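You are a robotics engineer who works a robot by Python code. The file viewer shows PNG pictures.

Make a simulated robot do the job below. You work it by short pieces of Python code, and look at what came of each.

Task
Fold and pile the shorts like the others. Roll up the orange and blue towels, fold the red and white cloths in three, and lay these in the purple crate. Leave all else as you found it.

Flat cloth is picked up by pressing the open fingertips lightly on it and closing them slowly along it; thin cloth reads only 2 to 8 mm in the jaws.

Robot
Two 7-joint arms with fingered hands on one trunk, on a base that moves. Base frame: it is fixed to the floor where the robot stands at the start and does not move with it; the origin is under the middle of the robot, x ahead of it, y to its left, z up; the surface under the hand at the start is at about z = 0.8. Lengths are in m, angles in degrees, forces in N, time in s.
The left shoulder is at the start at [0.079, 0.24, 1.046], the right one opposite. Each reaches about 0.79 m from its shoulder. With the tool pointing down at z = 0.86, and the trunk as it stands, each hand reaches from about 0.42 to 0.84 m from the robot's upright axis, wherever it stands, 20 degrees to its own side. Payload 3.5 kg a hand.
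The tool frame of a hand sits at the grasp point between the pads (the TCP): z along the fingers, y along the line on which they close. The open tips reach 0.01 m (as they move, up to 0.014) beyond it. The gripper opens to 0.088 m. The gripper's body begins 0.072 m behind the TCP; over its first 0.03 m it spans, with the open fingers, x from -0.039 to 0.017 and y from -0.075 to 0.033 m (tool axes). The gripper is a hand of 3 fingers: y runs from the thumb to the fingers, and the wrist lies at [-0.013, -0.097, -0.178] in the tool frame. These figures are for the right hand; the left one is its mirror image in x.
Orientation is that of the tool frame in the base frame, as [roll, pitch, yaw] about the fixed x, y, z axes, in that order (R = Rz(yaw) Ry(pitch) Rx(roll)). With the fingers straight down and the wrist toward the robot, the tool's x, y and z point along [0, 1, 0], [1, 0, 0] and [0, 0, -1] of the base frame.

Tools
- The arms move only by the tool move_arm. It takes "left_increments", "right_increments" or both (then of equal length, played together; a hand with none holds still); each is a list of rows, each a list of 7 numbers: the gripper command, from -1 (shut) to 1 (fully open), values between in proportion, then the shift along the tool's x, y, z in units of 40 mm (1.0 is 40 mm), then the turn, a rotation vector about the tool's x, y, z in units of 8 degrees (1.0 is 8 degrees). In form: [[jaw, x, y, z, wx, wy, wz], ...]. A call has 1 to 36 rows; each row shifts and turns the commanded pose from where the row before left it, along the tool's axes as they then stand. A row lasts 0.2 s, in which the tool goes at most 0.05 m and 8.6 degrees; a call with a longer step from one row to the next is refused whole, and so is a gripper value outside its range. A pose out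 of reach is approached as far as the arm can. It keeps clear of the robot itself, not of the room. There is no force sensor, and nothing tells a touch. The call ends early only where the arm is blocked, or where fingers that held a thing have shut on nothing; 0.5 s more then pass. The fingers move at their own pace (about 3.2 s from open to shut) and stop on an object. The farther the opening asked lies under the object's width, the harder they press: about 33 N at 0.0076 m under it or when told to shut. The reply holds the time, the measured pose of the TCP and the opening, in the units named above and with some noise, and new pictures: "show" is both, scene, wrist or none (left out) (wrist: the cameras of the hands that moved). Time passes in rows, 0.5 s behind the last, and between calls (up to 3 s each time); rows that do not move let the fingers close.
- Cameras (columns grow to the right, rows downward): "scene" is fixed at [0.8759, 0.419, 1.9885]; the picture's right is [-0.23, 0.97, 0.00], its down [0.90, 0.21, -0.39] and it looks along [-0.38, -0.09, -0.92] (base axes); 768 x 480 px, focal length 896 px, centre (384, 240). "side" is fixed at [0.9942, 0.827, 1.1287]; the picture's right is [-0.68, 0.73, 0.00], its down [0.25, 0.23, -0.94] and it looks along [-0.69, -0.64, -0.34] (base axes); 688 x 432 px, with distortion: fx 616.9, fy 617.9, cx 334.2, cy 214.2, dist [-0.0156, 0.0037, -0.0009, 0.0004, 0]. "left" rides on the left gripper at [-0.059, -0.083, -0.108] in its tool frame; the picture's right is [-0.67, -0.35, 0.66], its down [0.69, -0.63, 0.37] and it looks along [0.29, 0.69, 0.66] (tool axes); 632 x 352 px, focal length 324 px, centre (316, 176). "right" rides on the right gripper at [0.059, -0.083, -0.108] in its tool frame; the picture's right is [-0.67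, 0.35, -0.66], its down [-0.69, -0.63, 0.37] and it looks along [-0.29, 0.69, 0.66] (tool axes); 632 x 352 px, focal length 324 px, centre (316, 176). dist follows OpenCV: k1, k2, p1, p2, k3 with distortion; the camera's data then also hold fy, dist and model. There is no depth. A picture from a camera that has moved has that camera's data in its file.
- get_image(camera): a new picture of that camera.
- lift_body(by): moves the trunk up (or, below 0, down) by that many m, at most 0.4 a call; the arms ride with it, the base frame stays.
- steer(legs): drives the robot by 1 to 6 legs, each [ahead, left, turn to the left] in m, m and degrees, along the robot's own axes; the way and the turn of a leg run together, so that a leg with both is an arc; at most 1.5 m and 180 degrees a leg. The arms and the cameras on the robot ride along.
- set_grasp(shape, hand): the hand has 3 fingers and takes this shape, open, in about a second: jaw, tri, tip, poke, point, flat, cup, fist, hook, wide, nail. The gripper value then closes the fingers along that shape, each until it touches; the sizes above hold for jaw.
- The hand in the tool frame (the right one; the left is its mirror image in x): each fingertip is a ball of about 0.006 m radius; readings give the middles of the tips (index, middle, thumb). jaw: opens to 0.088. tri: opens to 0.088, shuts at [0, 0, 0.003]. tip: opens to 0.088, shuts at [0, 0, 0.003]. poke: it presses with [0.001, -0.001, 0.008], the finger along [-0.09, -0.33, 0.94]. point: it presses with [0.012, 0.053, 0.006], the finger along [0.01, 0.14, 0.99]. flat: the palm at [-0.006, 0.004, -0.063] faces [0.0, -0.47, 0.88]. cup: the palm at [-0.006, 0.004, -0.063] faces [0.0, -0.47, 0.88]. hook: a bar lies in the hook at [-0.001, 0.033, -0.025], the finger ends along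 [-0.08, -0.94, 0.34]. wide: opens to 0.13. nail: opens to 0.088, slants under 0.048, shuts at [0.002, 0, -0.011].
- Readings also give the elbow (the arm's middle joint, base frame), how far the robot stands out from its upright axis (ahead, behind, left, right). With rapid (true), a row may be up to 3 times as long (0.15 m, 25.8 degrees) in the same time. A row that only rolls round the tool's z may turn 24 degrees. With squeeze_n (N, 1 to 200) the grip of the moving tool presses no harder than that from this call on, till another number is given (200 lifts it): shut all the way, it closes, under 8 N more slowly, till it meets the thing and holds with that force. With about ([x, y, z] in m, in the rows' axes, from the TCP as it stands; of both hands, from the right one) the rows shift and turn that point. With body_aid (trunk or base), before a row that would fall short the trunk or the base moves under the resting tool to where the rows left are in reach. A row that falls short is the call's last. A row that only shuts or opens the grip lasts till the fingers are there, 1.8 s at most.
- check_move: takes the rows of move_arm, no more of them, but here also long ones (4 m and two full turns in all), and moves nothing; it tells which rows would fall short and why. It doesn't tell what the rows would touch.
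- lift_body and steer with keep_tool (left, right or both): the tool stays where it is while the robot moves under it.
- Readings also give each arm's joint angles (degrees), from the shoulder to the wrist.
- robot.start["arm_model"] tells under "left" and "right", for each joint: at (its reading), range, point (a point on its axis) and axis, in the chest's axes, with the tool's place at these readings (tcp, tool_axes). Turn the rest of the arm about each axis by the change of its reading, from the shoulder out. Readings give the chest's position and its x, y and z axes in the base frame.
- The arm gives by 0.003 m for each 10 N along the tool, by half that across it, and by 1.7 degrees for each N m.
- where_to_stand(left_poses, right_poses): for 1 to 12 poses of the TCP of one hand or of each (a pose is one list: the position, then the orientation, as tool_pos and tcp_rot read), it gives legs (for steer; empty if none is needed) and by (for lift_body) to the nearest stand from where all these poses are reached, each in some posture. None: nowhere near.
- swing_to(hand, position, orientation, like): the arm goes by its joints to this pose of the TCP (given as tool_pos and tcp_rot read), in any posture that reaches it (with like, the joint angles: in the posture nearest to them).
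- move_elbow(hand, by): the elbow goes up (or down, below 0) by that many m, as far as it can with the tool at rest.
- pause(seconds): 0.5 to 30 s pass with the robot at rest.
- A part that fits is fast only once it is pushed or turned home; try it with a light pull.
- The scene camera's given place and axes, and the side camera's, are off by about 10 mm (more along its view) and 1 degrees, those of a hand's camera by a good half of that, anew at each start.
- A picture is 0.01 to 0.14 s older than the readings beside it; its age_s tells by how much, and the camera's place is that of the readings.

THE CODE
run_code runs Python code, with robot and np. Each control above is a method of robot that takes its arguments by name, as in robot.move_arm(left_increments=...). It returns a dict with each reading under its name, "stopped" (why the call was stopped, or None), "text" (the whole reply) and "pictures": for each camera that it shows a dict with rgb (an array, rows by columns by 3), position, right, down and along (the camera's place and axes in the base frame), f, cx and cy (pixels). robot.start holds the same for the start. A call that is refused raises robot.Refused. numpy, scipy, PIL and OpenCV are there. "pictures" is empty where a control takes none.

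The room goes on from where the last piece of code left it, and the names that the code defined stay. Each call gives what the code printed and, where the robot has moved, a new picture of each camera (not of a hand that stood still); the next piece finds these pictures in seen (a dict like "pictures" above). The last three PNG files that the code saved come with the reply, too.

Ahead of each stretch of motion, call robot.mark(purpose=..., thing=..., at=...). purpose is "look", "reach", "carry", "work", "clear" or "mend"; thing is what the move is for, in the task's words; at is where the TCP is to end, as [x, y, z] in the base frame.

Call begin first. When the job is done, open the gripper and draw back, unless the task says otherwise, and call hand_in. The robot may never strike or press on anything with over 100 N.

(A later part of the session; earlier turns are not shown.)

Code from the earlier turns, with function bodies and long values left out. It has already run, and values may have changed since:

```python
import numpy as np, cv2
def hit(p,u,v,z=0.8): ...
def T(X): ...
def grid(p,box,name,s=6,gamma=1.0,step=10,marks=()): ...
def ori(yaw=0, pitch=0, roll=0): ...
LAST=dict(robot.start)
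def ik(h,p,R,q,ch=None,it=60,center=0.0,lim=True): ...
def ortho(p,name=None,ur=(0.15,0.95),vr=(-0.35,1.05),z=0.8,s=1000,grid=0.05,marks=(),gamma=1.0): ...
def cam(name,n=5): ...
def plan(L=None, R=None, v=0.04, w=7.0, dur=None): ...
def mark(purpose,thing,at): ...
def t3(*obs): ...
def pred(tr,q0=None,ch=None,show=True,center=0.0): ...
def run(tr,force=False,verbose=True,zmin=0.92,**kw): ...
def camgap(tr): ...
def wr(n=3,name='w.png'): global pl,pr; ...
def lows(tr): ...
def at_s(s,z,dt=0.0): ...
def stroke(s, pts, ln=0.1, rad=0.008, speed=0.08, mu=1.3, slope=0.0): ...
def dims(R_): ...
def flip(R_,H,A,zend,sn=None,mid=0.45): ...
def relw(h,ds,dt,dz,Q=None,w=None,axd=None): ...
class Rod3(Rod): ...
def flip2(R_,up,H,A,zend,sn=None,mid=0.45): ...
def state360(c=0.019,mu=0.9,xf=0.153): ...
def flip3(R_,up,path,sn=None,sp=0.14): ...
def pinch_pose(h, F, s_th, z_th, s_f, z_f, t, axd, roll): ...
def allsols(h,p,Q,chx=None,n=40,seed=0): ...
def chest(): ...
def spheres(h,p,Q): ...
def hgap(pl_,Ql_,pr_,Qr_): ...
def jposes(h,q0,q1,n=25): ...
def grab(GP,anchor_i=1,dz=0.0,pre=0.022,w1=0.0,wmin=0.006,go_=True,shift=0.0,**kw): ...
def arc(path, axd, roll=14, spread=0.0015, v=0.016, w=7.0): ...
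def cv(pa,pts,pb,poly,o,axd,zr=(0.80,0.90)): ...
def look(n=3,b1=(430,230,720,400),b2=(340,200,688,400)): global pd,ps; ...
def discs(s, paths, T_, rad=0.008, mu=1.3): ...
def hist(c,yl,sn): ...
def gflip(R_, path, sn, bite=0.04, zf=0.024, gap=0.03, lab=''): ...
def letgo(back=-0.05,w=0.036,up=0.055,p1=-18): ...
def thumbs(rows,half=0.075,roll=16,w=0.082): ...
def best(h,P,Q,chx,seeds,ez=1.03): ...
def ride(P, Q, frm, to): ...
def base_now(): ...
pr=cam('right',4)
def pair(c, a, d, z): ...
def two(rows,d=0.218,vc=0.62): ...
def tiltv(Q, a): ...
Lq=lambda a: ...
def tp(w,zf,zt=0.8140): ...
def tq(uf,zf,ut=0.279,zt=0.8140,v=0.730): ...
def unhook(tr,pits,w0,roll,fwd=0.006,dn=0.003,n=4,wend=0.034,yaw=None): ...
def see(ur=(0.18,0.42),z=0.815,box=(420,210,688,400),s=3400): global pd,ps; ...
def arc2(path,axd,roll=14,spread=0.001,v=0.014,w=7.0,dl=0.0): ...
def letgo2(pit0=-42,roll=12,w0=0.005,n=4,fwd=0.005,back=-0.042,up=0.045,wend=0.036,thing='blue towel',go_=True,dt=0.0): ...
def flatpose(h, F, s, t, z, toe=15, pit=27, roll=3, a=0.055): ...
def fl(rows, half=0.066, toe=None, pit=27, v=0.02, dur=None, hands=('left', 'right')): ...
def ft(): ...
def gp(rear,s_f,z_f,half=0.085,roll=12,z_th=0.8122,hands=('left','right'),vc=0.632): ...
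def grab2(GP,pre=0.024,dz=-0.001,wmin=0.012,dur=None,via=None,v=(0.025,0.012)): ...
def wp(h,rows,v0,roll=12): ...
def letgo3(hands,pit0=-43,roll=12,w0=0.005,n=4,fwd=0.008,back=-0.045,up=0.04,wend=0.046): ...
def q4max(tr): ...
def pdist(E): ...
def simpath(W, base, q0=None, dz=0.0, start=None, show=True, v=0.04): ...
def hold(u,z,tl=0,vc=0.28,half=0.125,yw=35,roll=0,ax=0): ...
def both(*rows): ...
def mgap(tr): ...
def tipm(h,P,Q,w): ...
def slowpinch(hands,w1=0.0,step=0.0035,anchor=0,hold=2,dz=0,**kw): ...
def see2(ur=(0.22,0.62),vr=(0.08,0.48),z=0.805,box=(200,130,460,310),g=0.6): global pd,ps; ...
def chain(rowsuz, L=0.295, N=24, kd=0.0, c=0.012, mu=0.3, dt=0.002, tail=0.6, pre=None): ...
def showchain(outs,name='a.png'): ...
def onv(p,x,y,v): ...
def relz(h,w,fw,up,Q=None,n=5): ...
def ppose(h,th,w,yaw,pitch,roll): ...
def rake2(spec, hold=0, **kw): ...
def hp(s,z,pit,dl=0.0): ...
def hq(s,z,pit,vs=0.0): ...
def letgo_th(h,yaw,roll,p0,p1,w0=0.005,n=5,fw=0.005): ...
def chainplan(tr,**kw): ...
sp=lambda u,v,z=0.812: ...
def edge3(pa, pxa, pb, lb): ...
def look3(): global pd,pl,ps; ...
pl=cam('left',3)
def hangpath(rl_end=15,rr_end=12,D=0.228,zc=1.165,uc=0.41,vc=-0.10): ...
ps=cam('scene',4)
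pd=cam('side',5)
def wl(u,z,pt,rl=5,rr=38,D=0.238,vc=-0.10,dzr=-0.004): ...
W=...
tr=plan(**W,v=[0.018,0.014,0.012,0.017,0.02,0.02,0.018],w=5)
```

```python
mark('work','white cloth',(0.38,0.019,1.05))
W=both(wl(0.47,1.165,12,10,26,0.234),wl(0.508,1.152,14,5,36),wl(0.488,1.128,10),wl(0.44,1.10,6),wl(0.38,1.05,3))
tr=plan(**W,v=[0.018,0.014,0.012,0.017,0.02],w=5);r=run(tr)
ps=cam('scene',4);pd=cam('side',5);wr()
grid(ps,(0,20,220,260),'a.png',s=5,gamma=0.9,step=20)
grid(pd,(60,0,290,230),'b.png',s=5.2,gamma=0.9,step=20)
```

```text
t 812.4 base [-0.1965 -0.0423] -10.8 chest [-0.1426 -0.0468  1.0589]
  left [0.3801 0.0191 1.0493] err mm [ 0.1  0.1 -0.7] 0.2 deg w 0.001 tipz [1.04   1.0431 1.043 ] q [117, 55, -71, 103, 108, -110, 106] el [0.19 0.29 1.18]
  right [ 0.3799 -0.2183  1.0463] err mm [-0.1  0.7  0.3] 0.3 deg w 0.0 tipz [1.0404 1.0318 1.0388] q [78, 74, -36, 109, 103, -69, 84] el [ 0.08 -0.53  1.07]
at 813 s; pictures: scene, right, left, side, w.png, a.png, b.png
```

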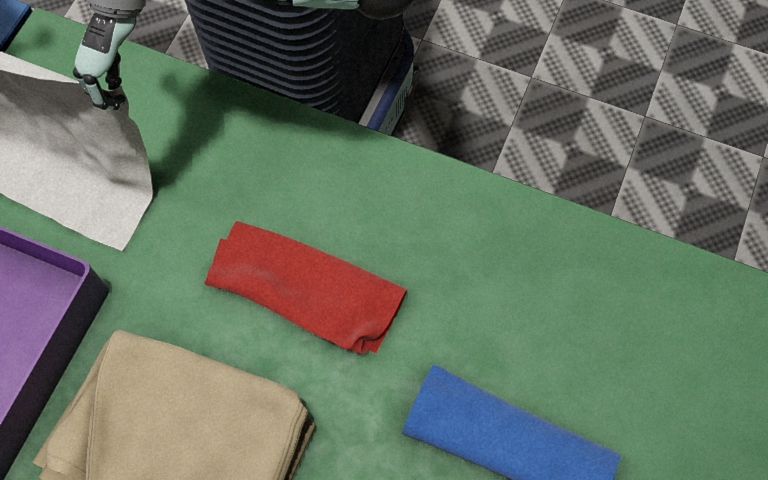

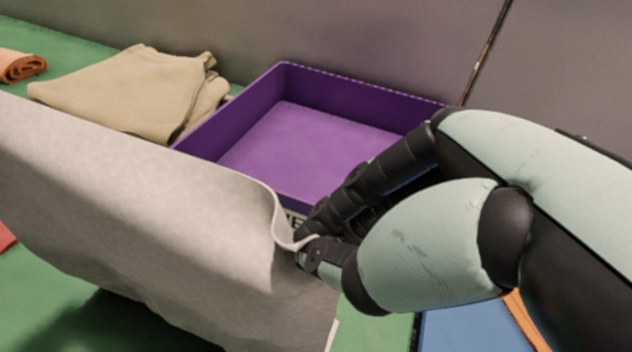

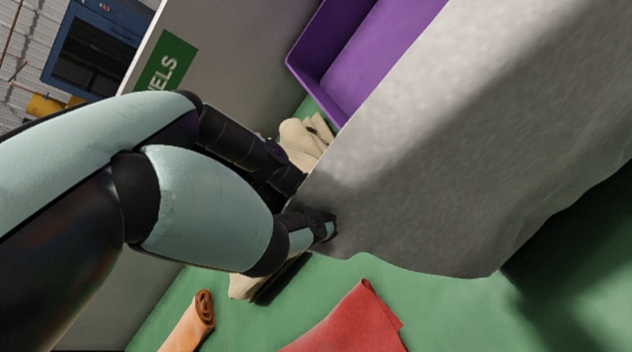

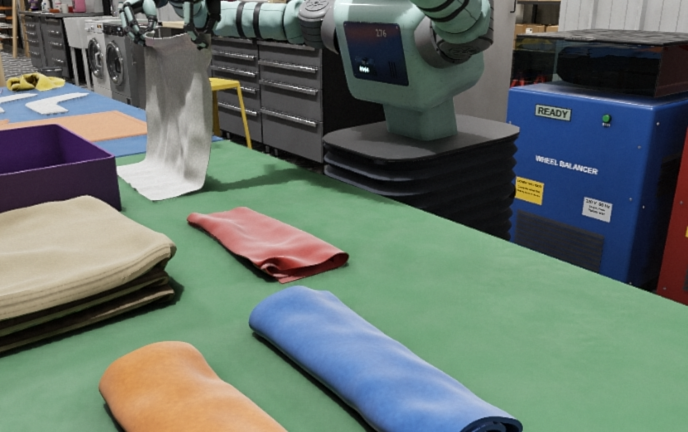

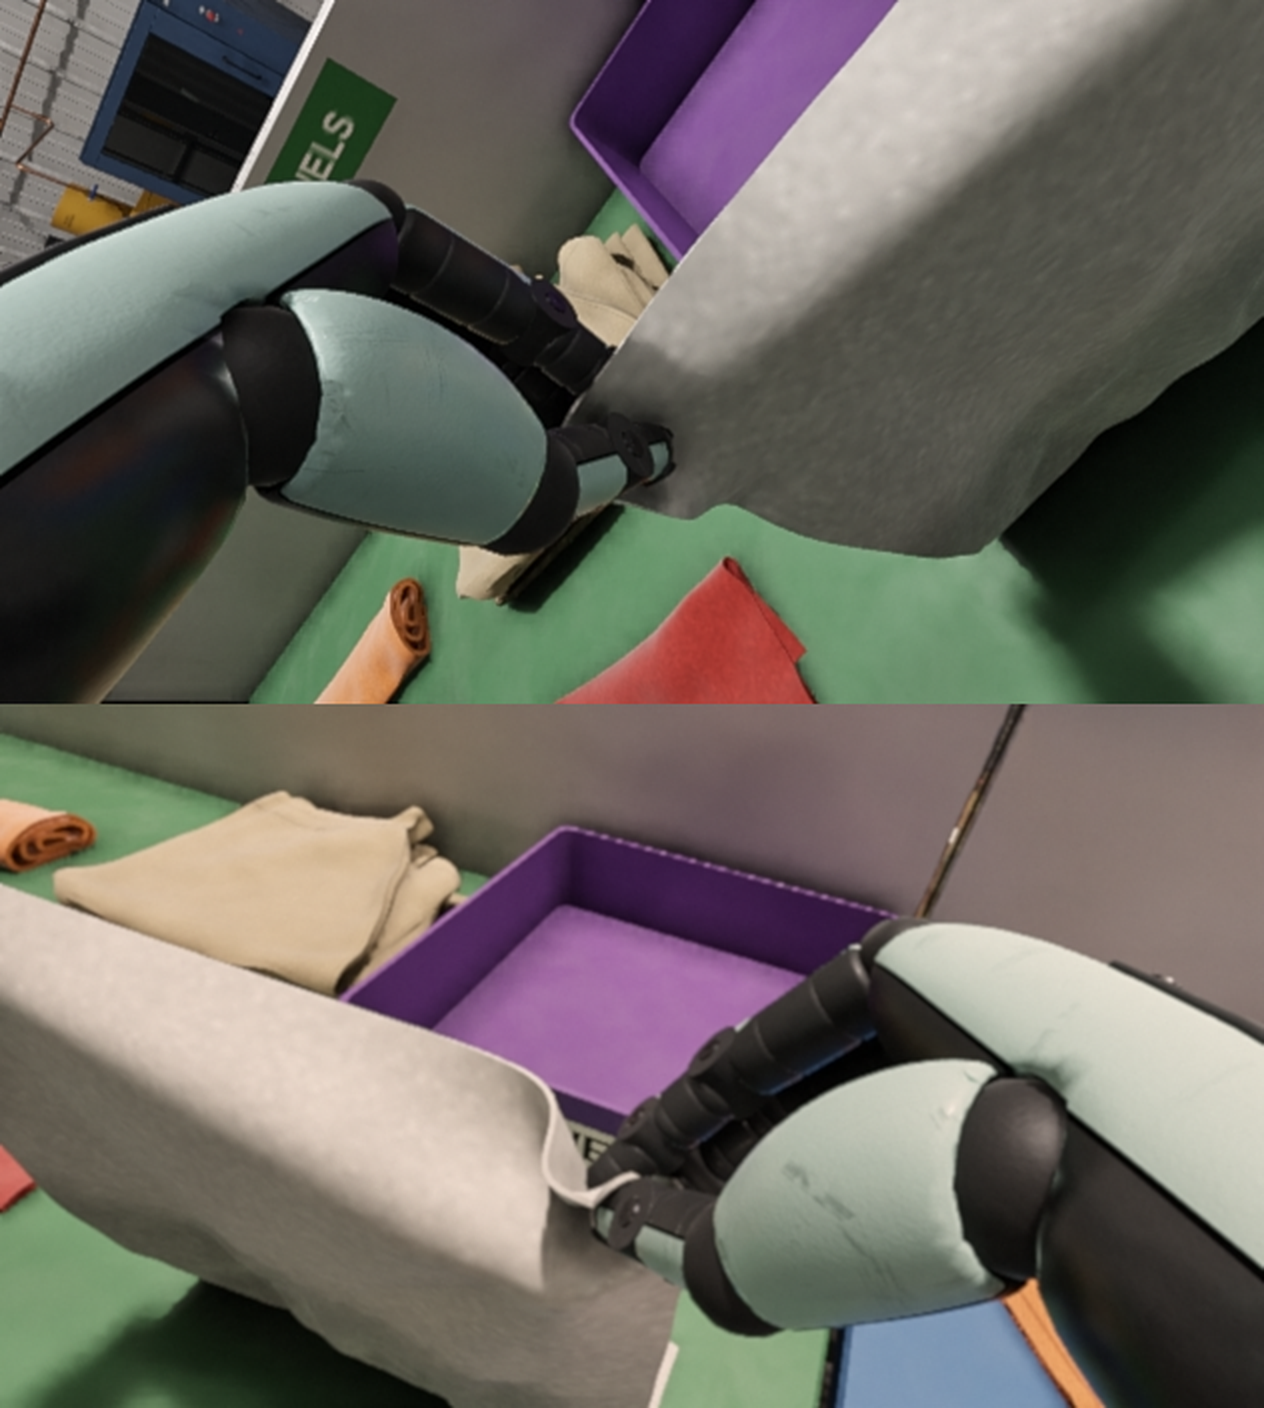

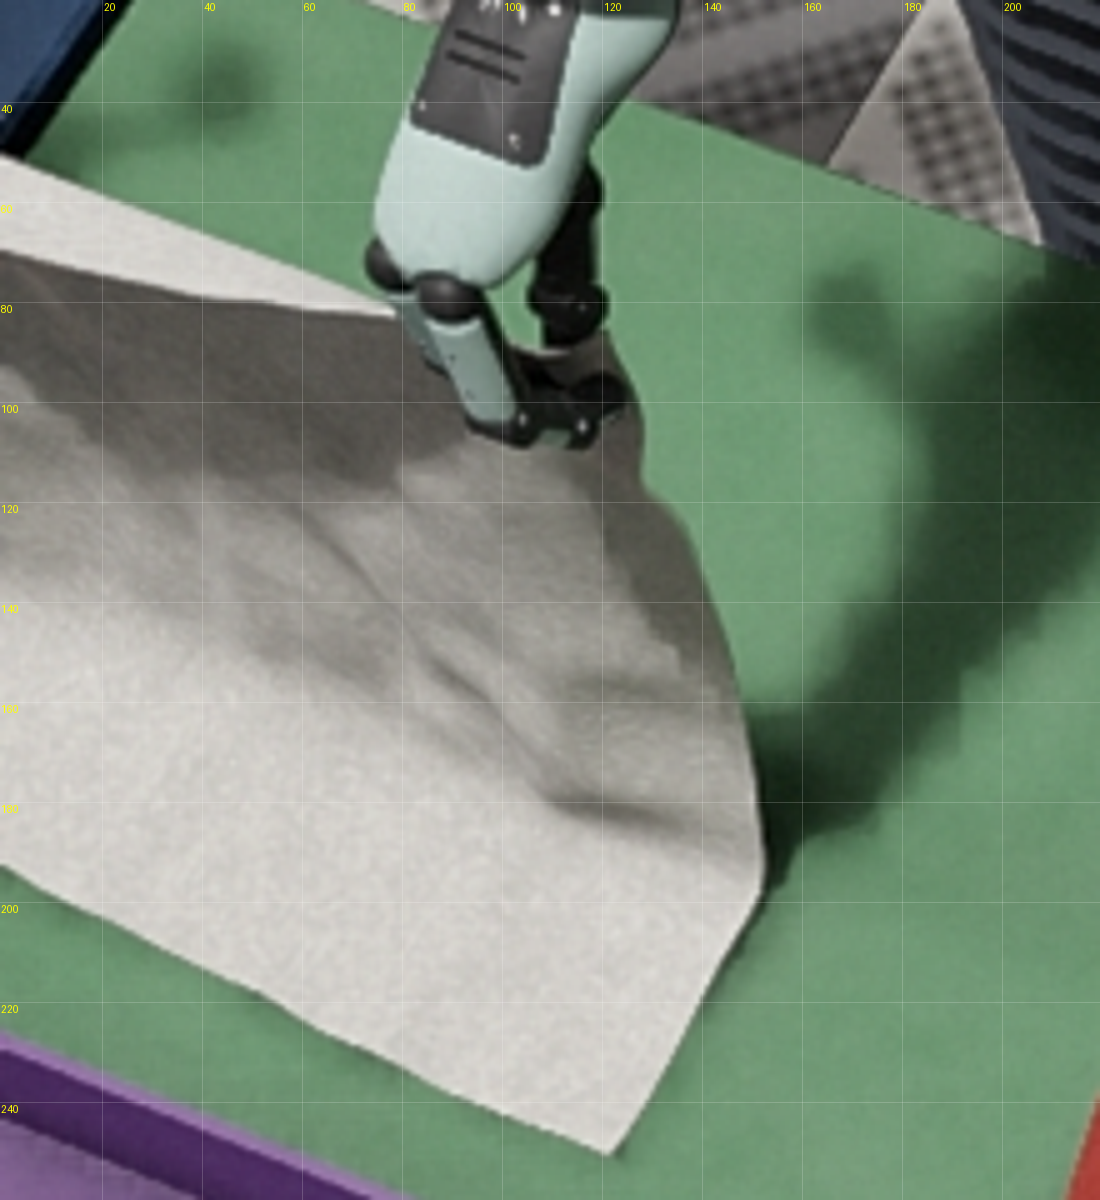

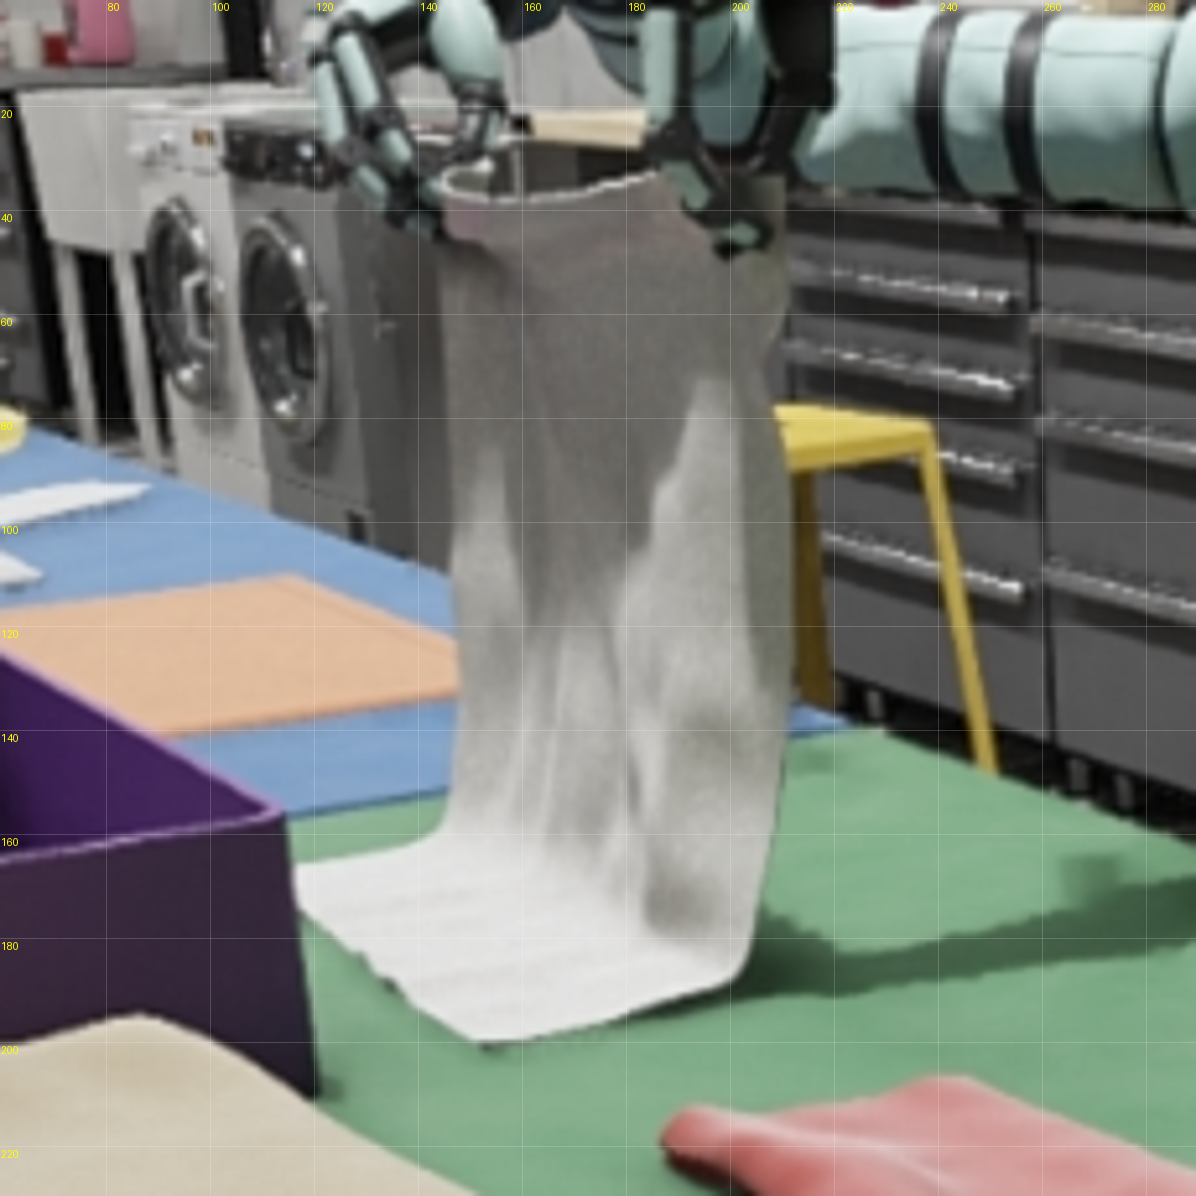

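```python
H=lambda p,x,y,z=0.804: np.round(T(hit(p,x,y,z)),4)
print('far edge',H(ps,121.5,250.5),H(ps,60,222.5),H(ps,0,192.5),H(pd,152,200.5))
print('left edge',H(ps,152,200),H(ps,138,224))
print('right edge',H(pd,117,166),H(pd,135,163),H(pr,338.5,323),H(pr,329,351))
t3((ps,121.5,250.5),(pd,152,200.5))
grid(pr,(220,150,400,352),'b.png',s=6,gamma=1.0,step=20)
```

```text
far edge [0.4964 0.0147 0.804 ] [ 0.4906 -0.0884  0.804 ] [ 0.481 -0.194  0.804] [0.4969 0.0151 0.804 ]
left edge [0.4095 0.0183 0.804 ] [0.4511 0.0173 0.804 ]
right edge [ 0.4624 -0.2376  0.804 ] [ 0.4257 -0.236   0.804 ] [ 0.4727 -0.2425  0.804 ] [ 0.4412 -0.2418  0.804 ]
[0.4965 0.0146 0.8038] [[-0.1, 0.1], [0.1, -0.0]]
at 813 s; pictures: b.png
```

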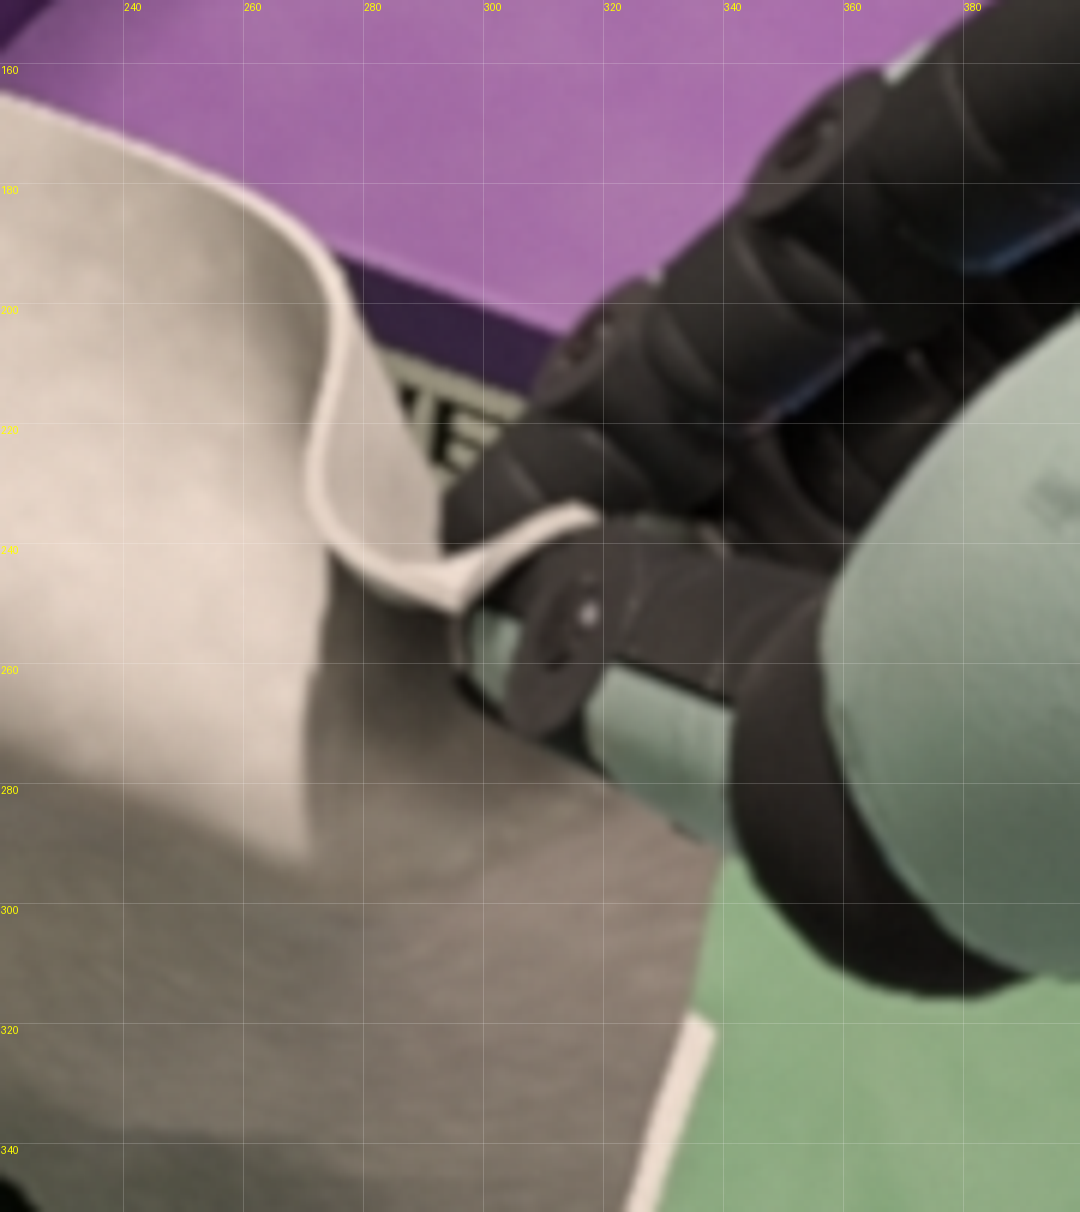

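```python
def wl2(u,z,pt,du=0.0,dz=0.0,vl=0.008,vr=-0.229,rl=3,rr=36):
    return ((u,vl,z),tiltv(ori(-3,0,rl),pt),None),((u+du,vr,z+dz),tiltv(ori(0,0,rr),pt),None)
W=both(wl2(0.315,0.995,0,0.006,-0.004,0.013,-0.224),wl2(0.255,0.94,-8,0.01,-0.009),wl2(0.228,0.902,-18,0.008,-0.013))
tr=plan(**W,v=[0.02,0.02,0.014],w=5)
print(len(tr['left']),round(mgap(tr),3),camgap(tr).min().round(3),q4max(tr));pred(tr)
```

```text
15 0.136 0.192 {'left': np.float64(128.1), 'right': np.float64(132.7)}
 pred left q [108, 55, -78, 127, 113, -104, 127] el end [0.2  0.3  1.13] min z 1.13 v 0.29..0.31 err 0.0003
 pred right q [56, 86, -40, 132, 101, -61, 93] el end [ 0.01 -0.57  1.06] min z 1.06 v -0.57..-0.53 err 0.0003
at 813 s; pictures: none, as the robot has not moved
```

```python
mark('work','white cloth',(0.228,0.008,0.902))
r=run(tr)
def seeW(z=0.804):
    global ps,pd
    ps=cam('scene',4);pd=cam('side',5);wr()
    ortho(ps,'a.png',(0.17,0.55),(-0.29,0.08),z,3200,gamma=1.2,grid=0.02)
    grid(pd,(100,90,330,230),'b.png',s=5.4,gamma=1.1,step=20)
seeW()
```

```text
t 816.5 base [-0.1965 -0.0423] -10.8 chest [-0.1433 -0.0468  1.059 ]
  left [0.2277 0.0083 0.9021] err mm [-0.3  0.3  0.1] 0.4 deg w 0.0006 tipz [0.8918 0.8945 0.8958] q [109, 55, -79, 128, 114, -103, 127] el [0.19 0.3  1.14]
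  right [ 0.2355 -0.2282  0.8891] err mm [-0.5  0.8  0.1] 0.4 deg w 0.0 tipz [0.8813 0.8738 0.8832] q [56, 87, -40, 133, 101, -60, 93] el [ 0.01 -0.57  1.06]
at 817 s; pictures: scene, right, left, side, w.png, a.png, b.png
```

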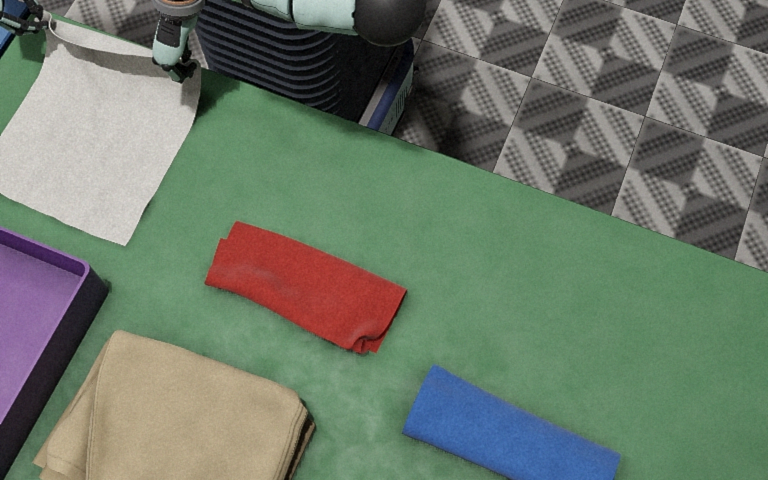

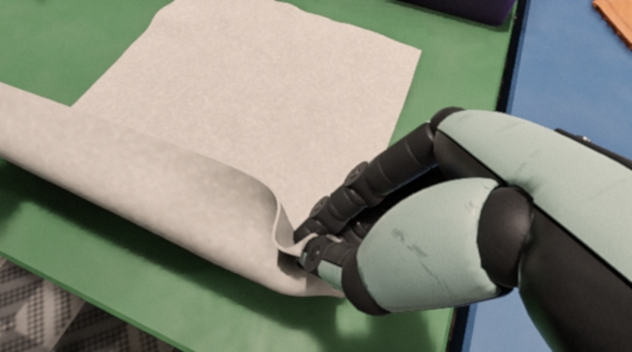

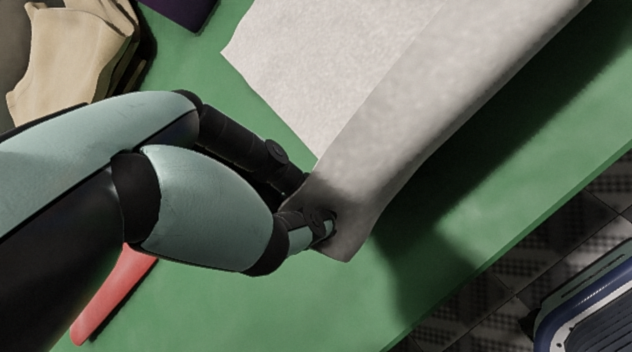

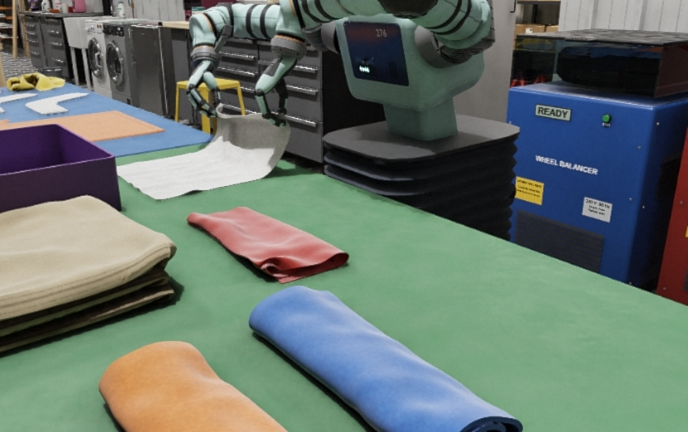

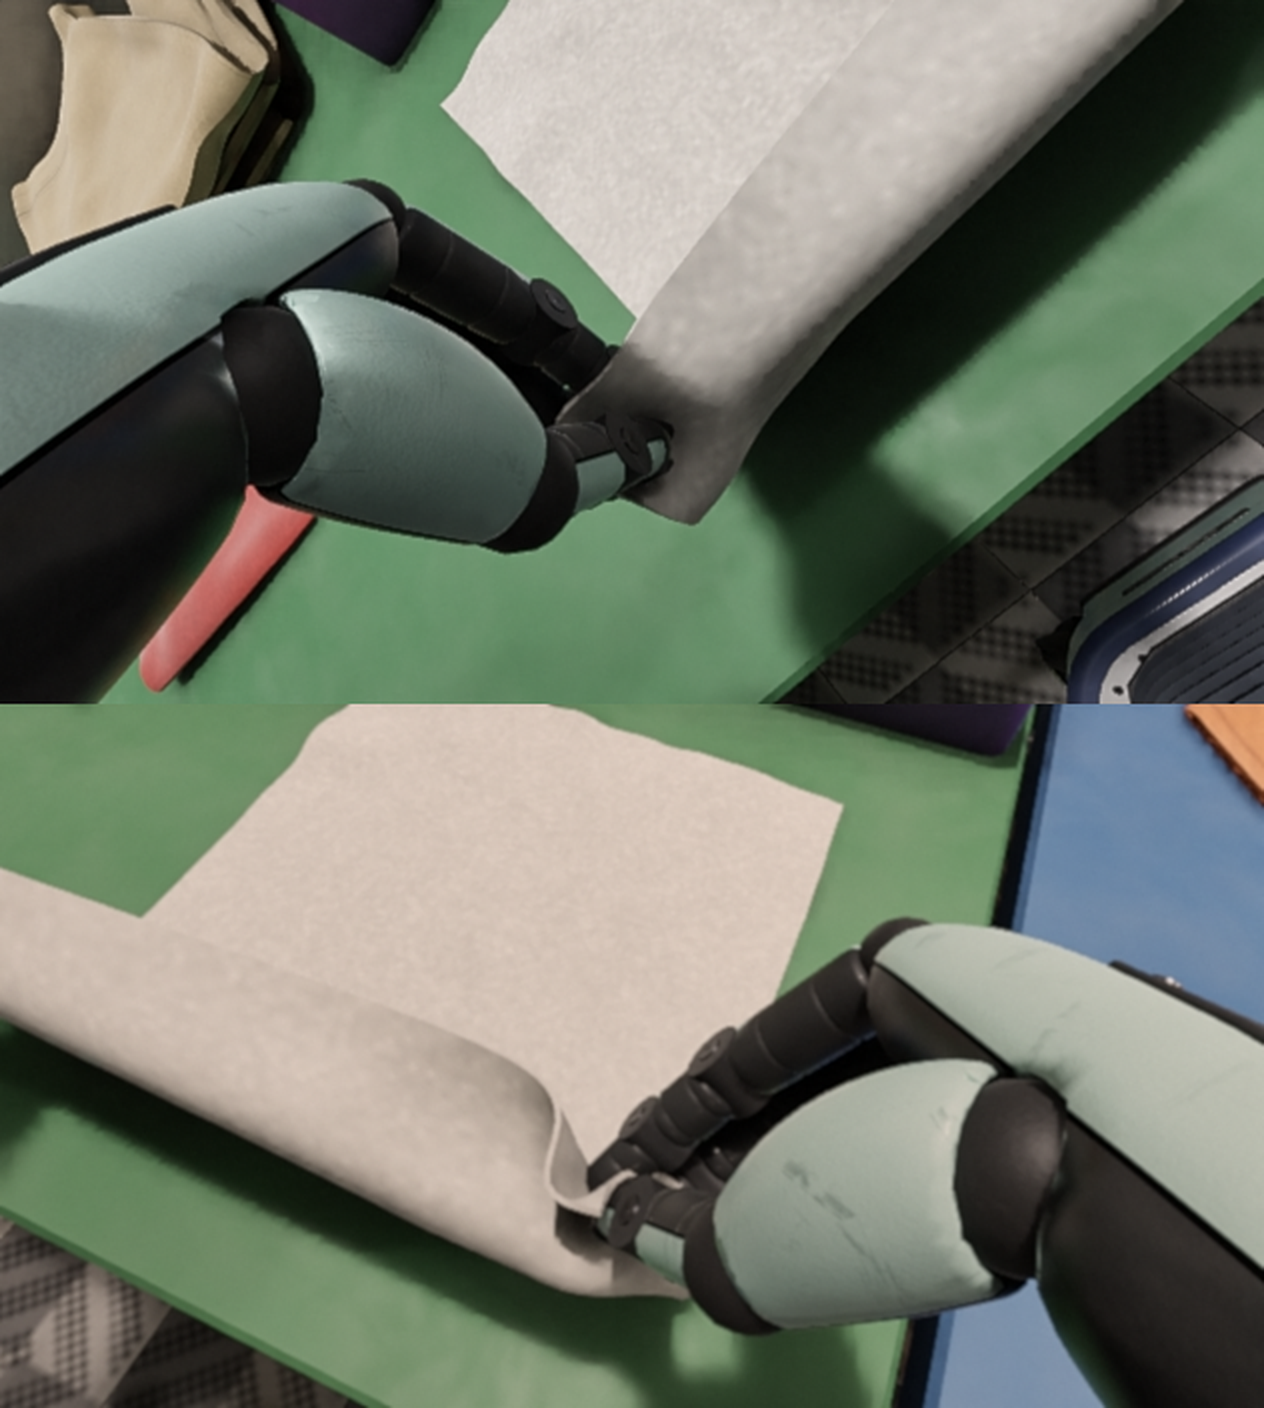

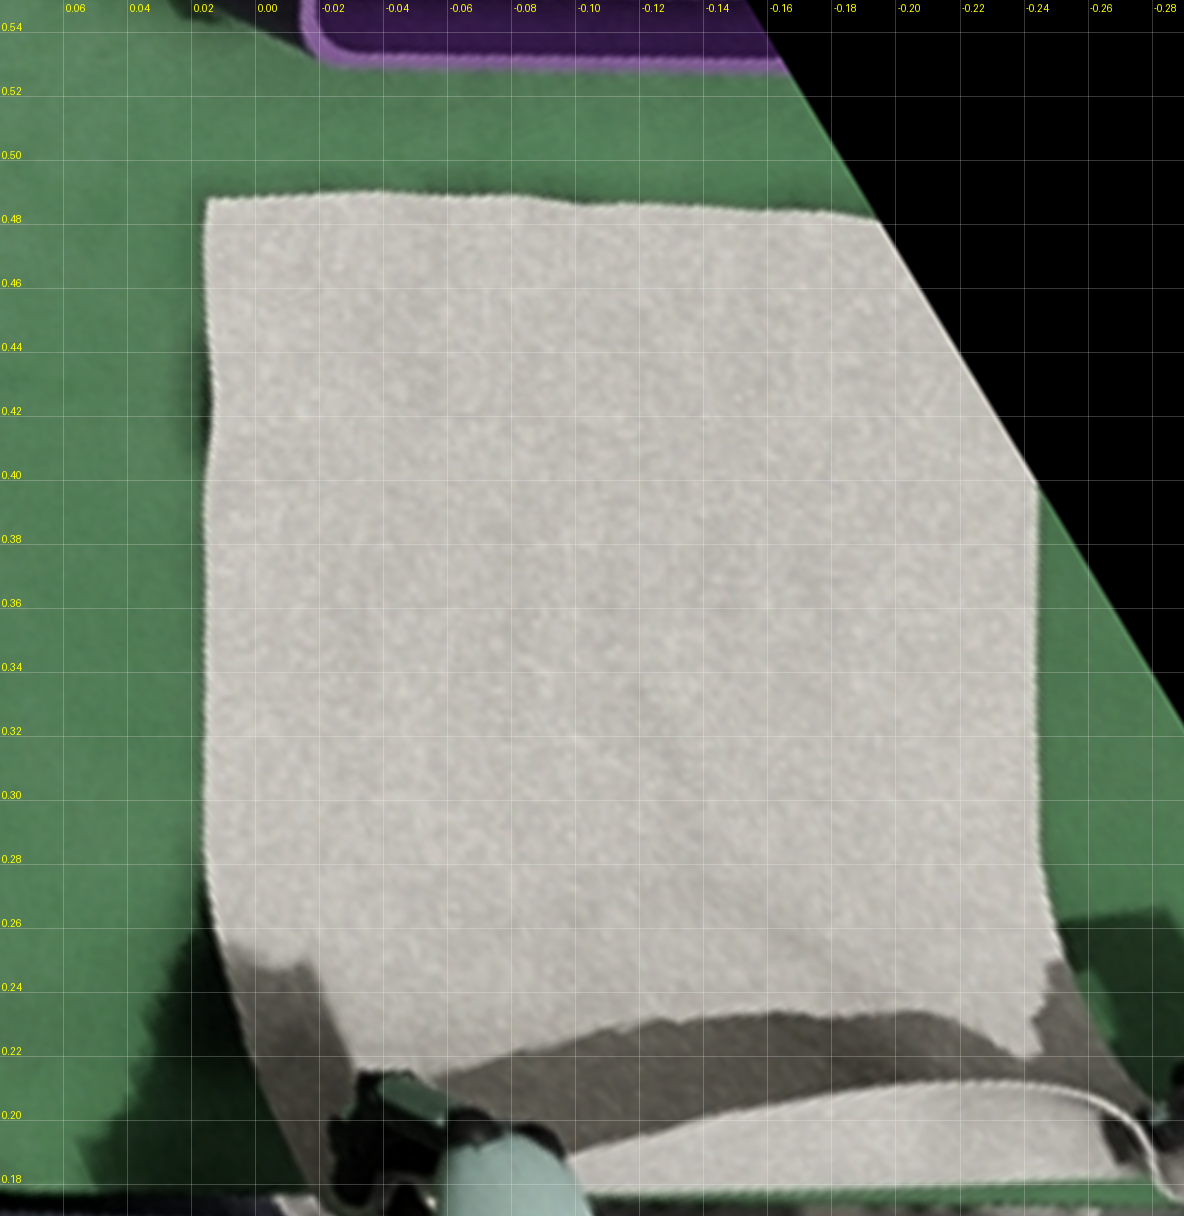

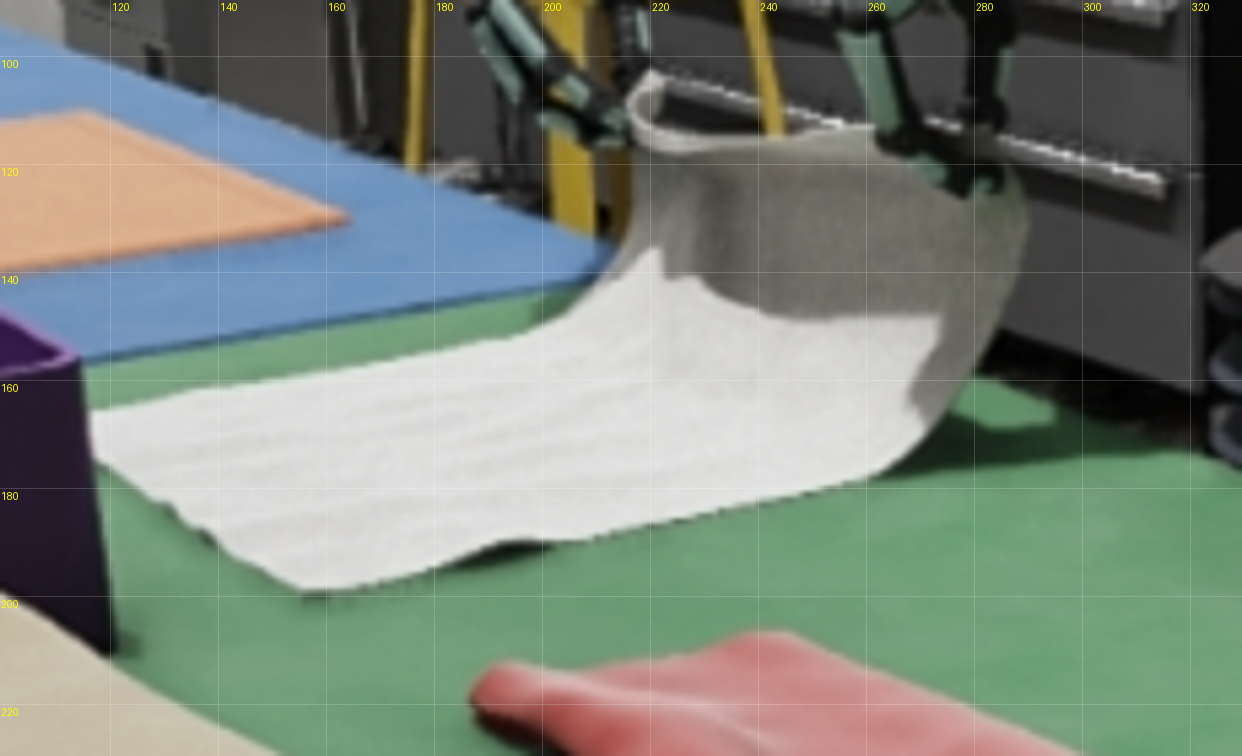

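```python
Lp=[onv(pd,x,y,0.017) for x,y in [(156,199),(175,196),(194,189.5),(206,189.5),(240,182.5),(260,178),(270,170),(279,160),(286,145),(289.5,131),(289,123),(283,112)]]
Lp=np.array(Lp);print(Lp.round(3));print('left len',np.linalg.norm(np.diff(Lp,axis=0),axis=1).sum())
Rp=[H(pr,421.5,50)]+[onv(pd,x,y,-0.245) for x,y in [(136,162),(170,157),(195,152),(205,147),(212,139),(216,128),(216,116)]]
Rp=np.array(Rp);print(Rp.round(3));print('right len to grip',np.linalg.norm(np.diff(Rp,axis=0),axis=1).sum())
grid(ps,(0,0,220,110),'a.png',s=5.6,gamma=1.0,step=10)
```

```text
[[0.49  0.017 0.806]
 [0.457 0.017 0.804]
 [0.421 0.017 0.808]
 [0.398 0.017 0.803]
 [0.329 0.017 0.802]
 [0.286 0.017 0.803]
 [0.264 0.017 0.814]
 [0.243 0.017 0.83 ]
 [0.226 0.017 0.856]
 [0.216 0.017 0.881]
 [0.217 0.017 0.896]
 [0.23  0.017 0.919]]
left len 0.35568206721701634
[[ 0.478 -0.244  0.804]
 [ 0.42  -0.245  0.803]
 [ 0.346 -0.245  0.801]
 [ 0.287 -0.245  0.802]
 [ 0.262 -0.245  0.809]
 [ 0.244 -0.245  0.824]
 [ 0.232 -0.245  0.847]
 [ 0.23  -0.245  0.874]]
right len to grip 0.2921211349882369
at 817 s; pictures: a.png
```

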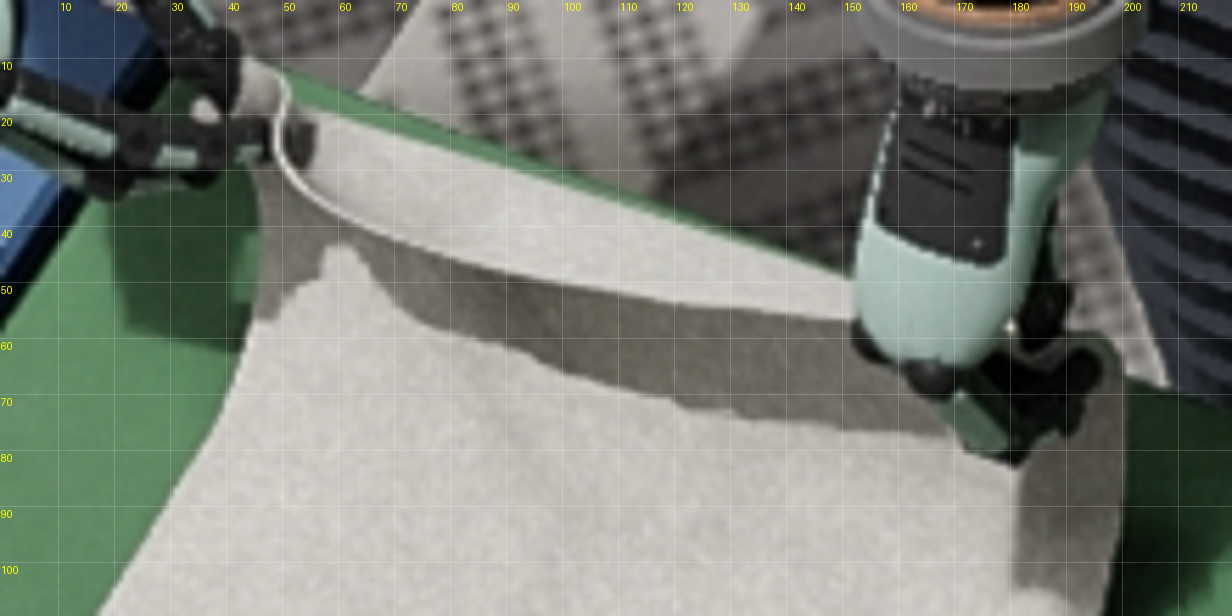

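```python
QL=lambda pt,rl=0: tiltv(ori(-3,0,rl),pt);QR=lambda pt,rr=32: tiltv(ori(0,0,rr),pt)
Lw=[((0.262,0.006,0.888),QL(-26,0),None),((0.31,0.005,0.855),QL(-34,-5),None),((0.339,0.004,0.826),QL(-38,-8),None)]
Rw=[((0.256,-0.231,0.872),QR(-26,34),None),((0.284,-0.233,0.847),QR(-34,30),None),((0.306,-0.234,0.828),QR(-38,28),None)]
tr=plan(L=Lw,R=Rw,v=[0.014,0.016,0.011],w=4)
print(len(tr['left']),round(mgap(tr),3),q4max(tr),lows(tr));pred(tr)
mark('work','white cloth',(0.339,0.004,0.826))
if min(lows(tr).values())>0.8045: r=run(tr);seeW()
```

```text
12 0.136 {'left': np.float64(125.6), 'right': np.float64(131.0)} {'left': np.float64(0.8108), 'right': np.float64(0.8086)}
 pred left q [92, 46, -73, 86, 120, -94, 92] el end [0.21 0.28 1.05] min z 1.05 v 0.28..0.31 err 0.0002
 pred right q [71, 66, -54, 100, 121, -87, 86] el end [ 0.1  -0.51  1.01] min z 1.01 v -0.57..-0.51 err 0.0003
t 819.5 base [-0.1965 -0.0423] -10.8 chest [-0.1423 -0.0466  1.0588]
  left [0.3384 0.0039 0.8254] err mm [-0.6 -0.1 -0.6] 0.1 deg w 0.0003 tipz [0.8131 0.8156 0.8178] q [92, 46, -73, 88, 120, -95, 93] el [0.21 0.29 1.05]
  right [ 0.3061 -0.2334  0.8279] err mm [ 0.1  0.6 -0.1] 0.3 deg w 0.0 tipz [0.8196 0.8141 0.8221] q [70, 66, -54, 101, 121, -86, 86] el [ 0.1  -0.51  1.01]
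at 820 s; pictures: scene, right, left, side, w.png, a.png, b.png
```

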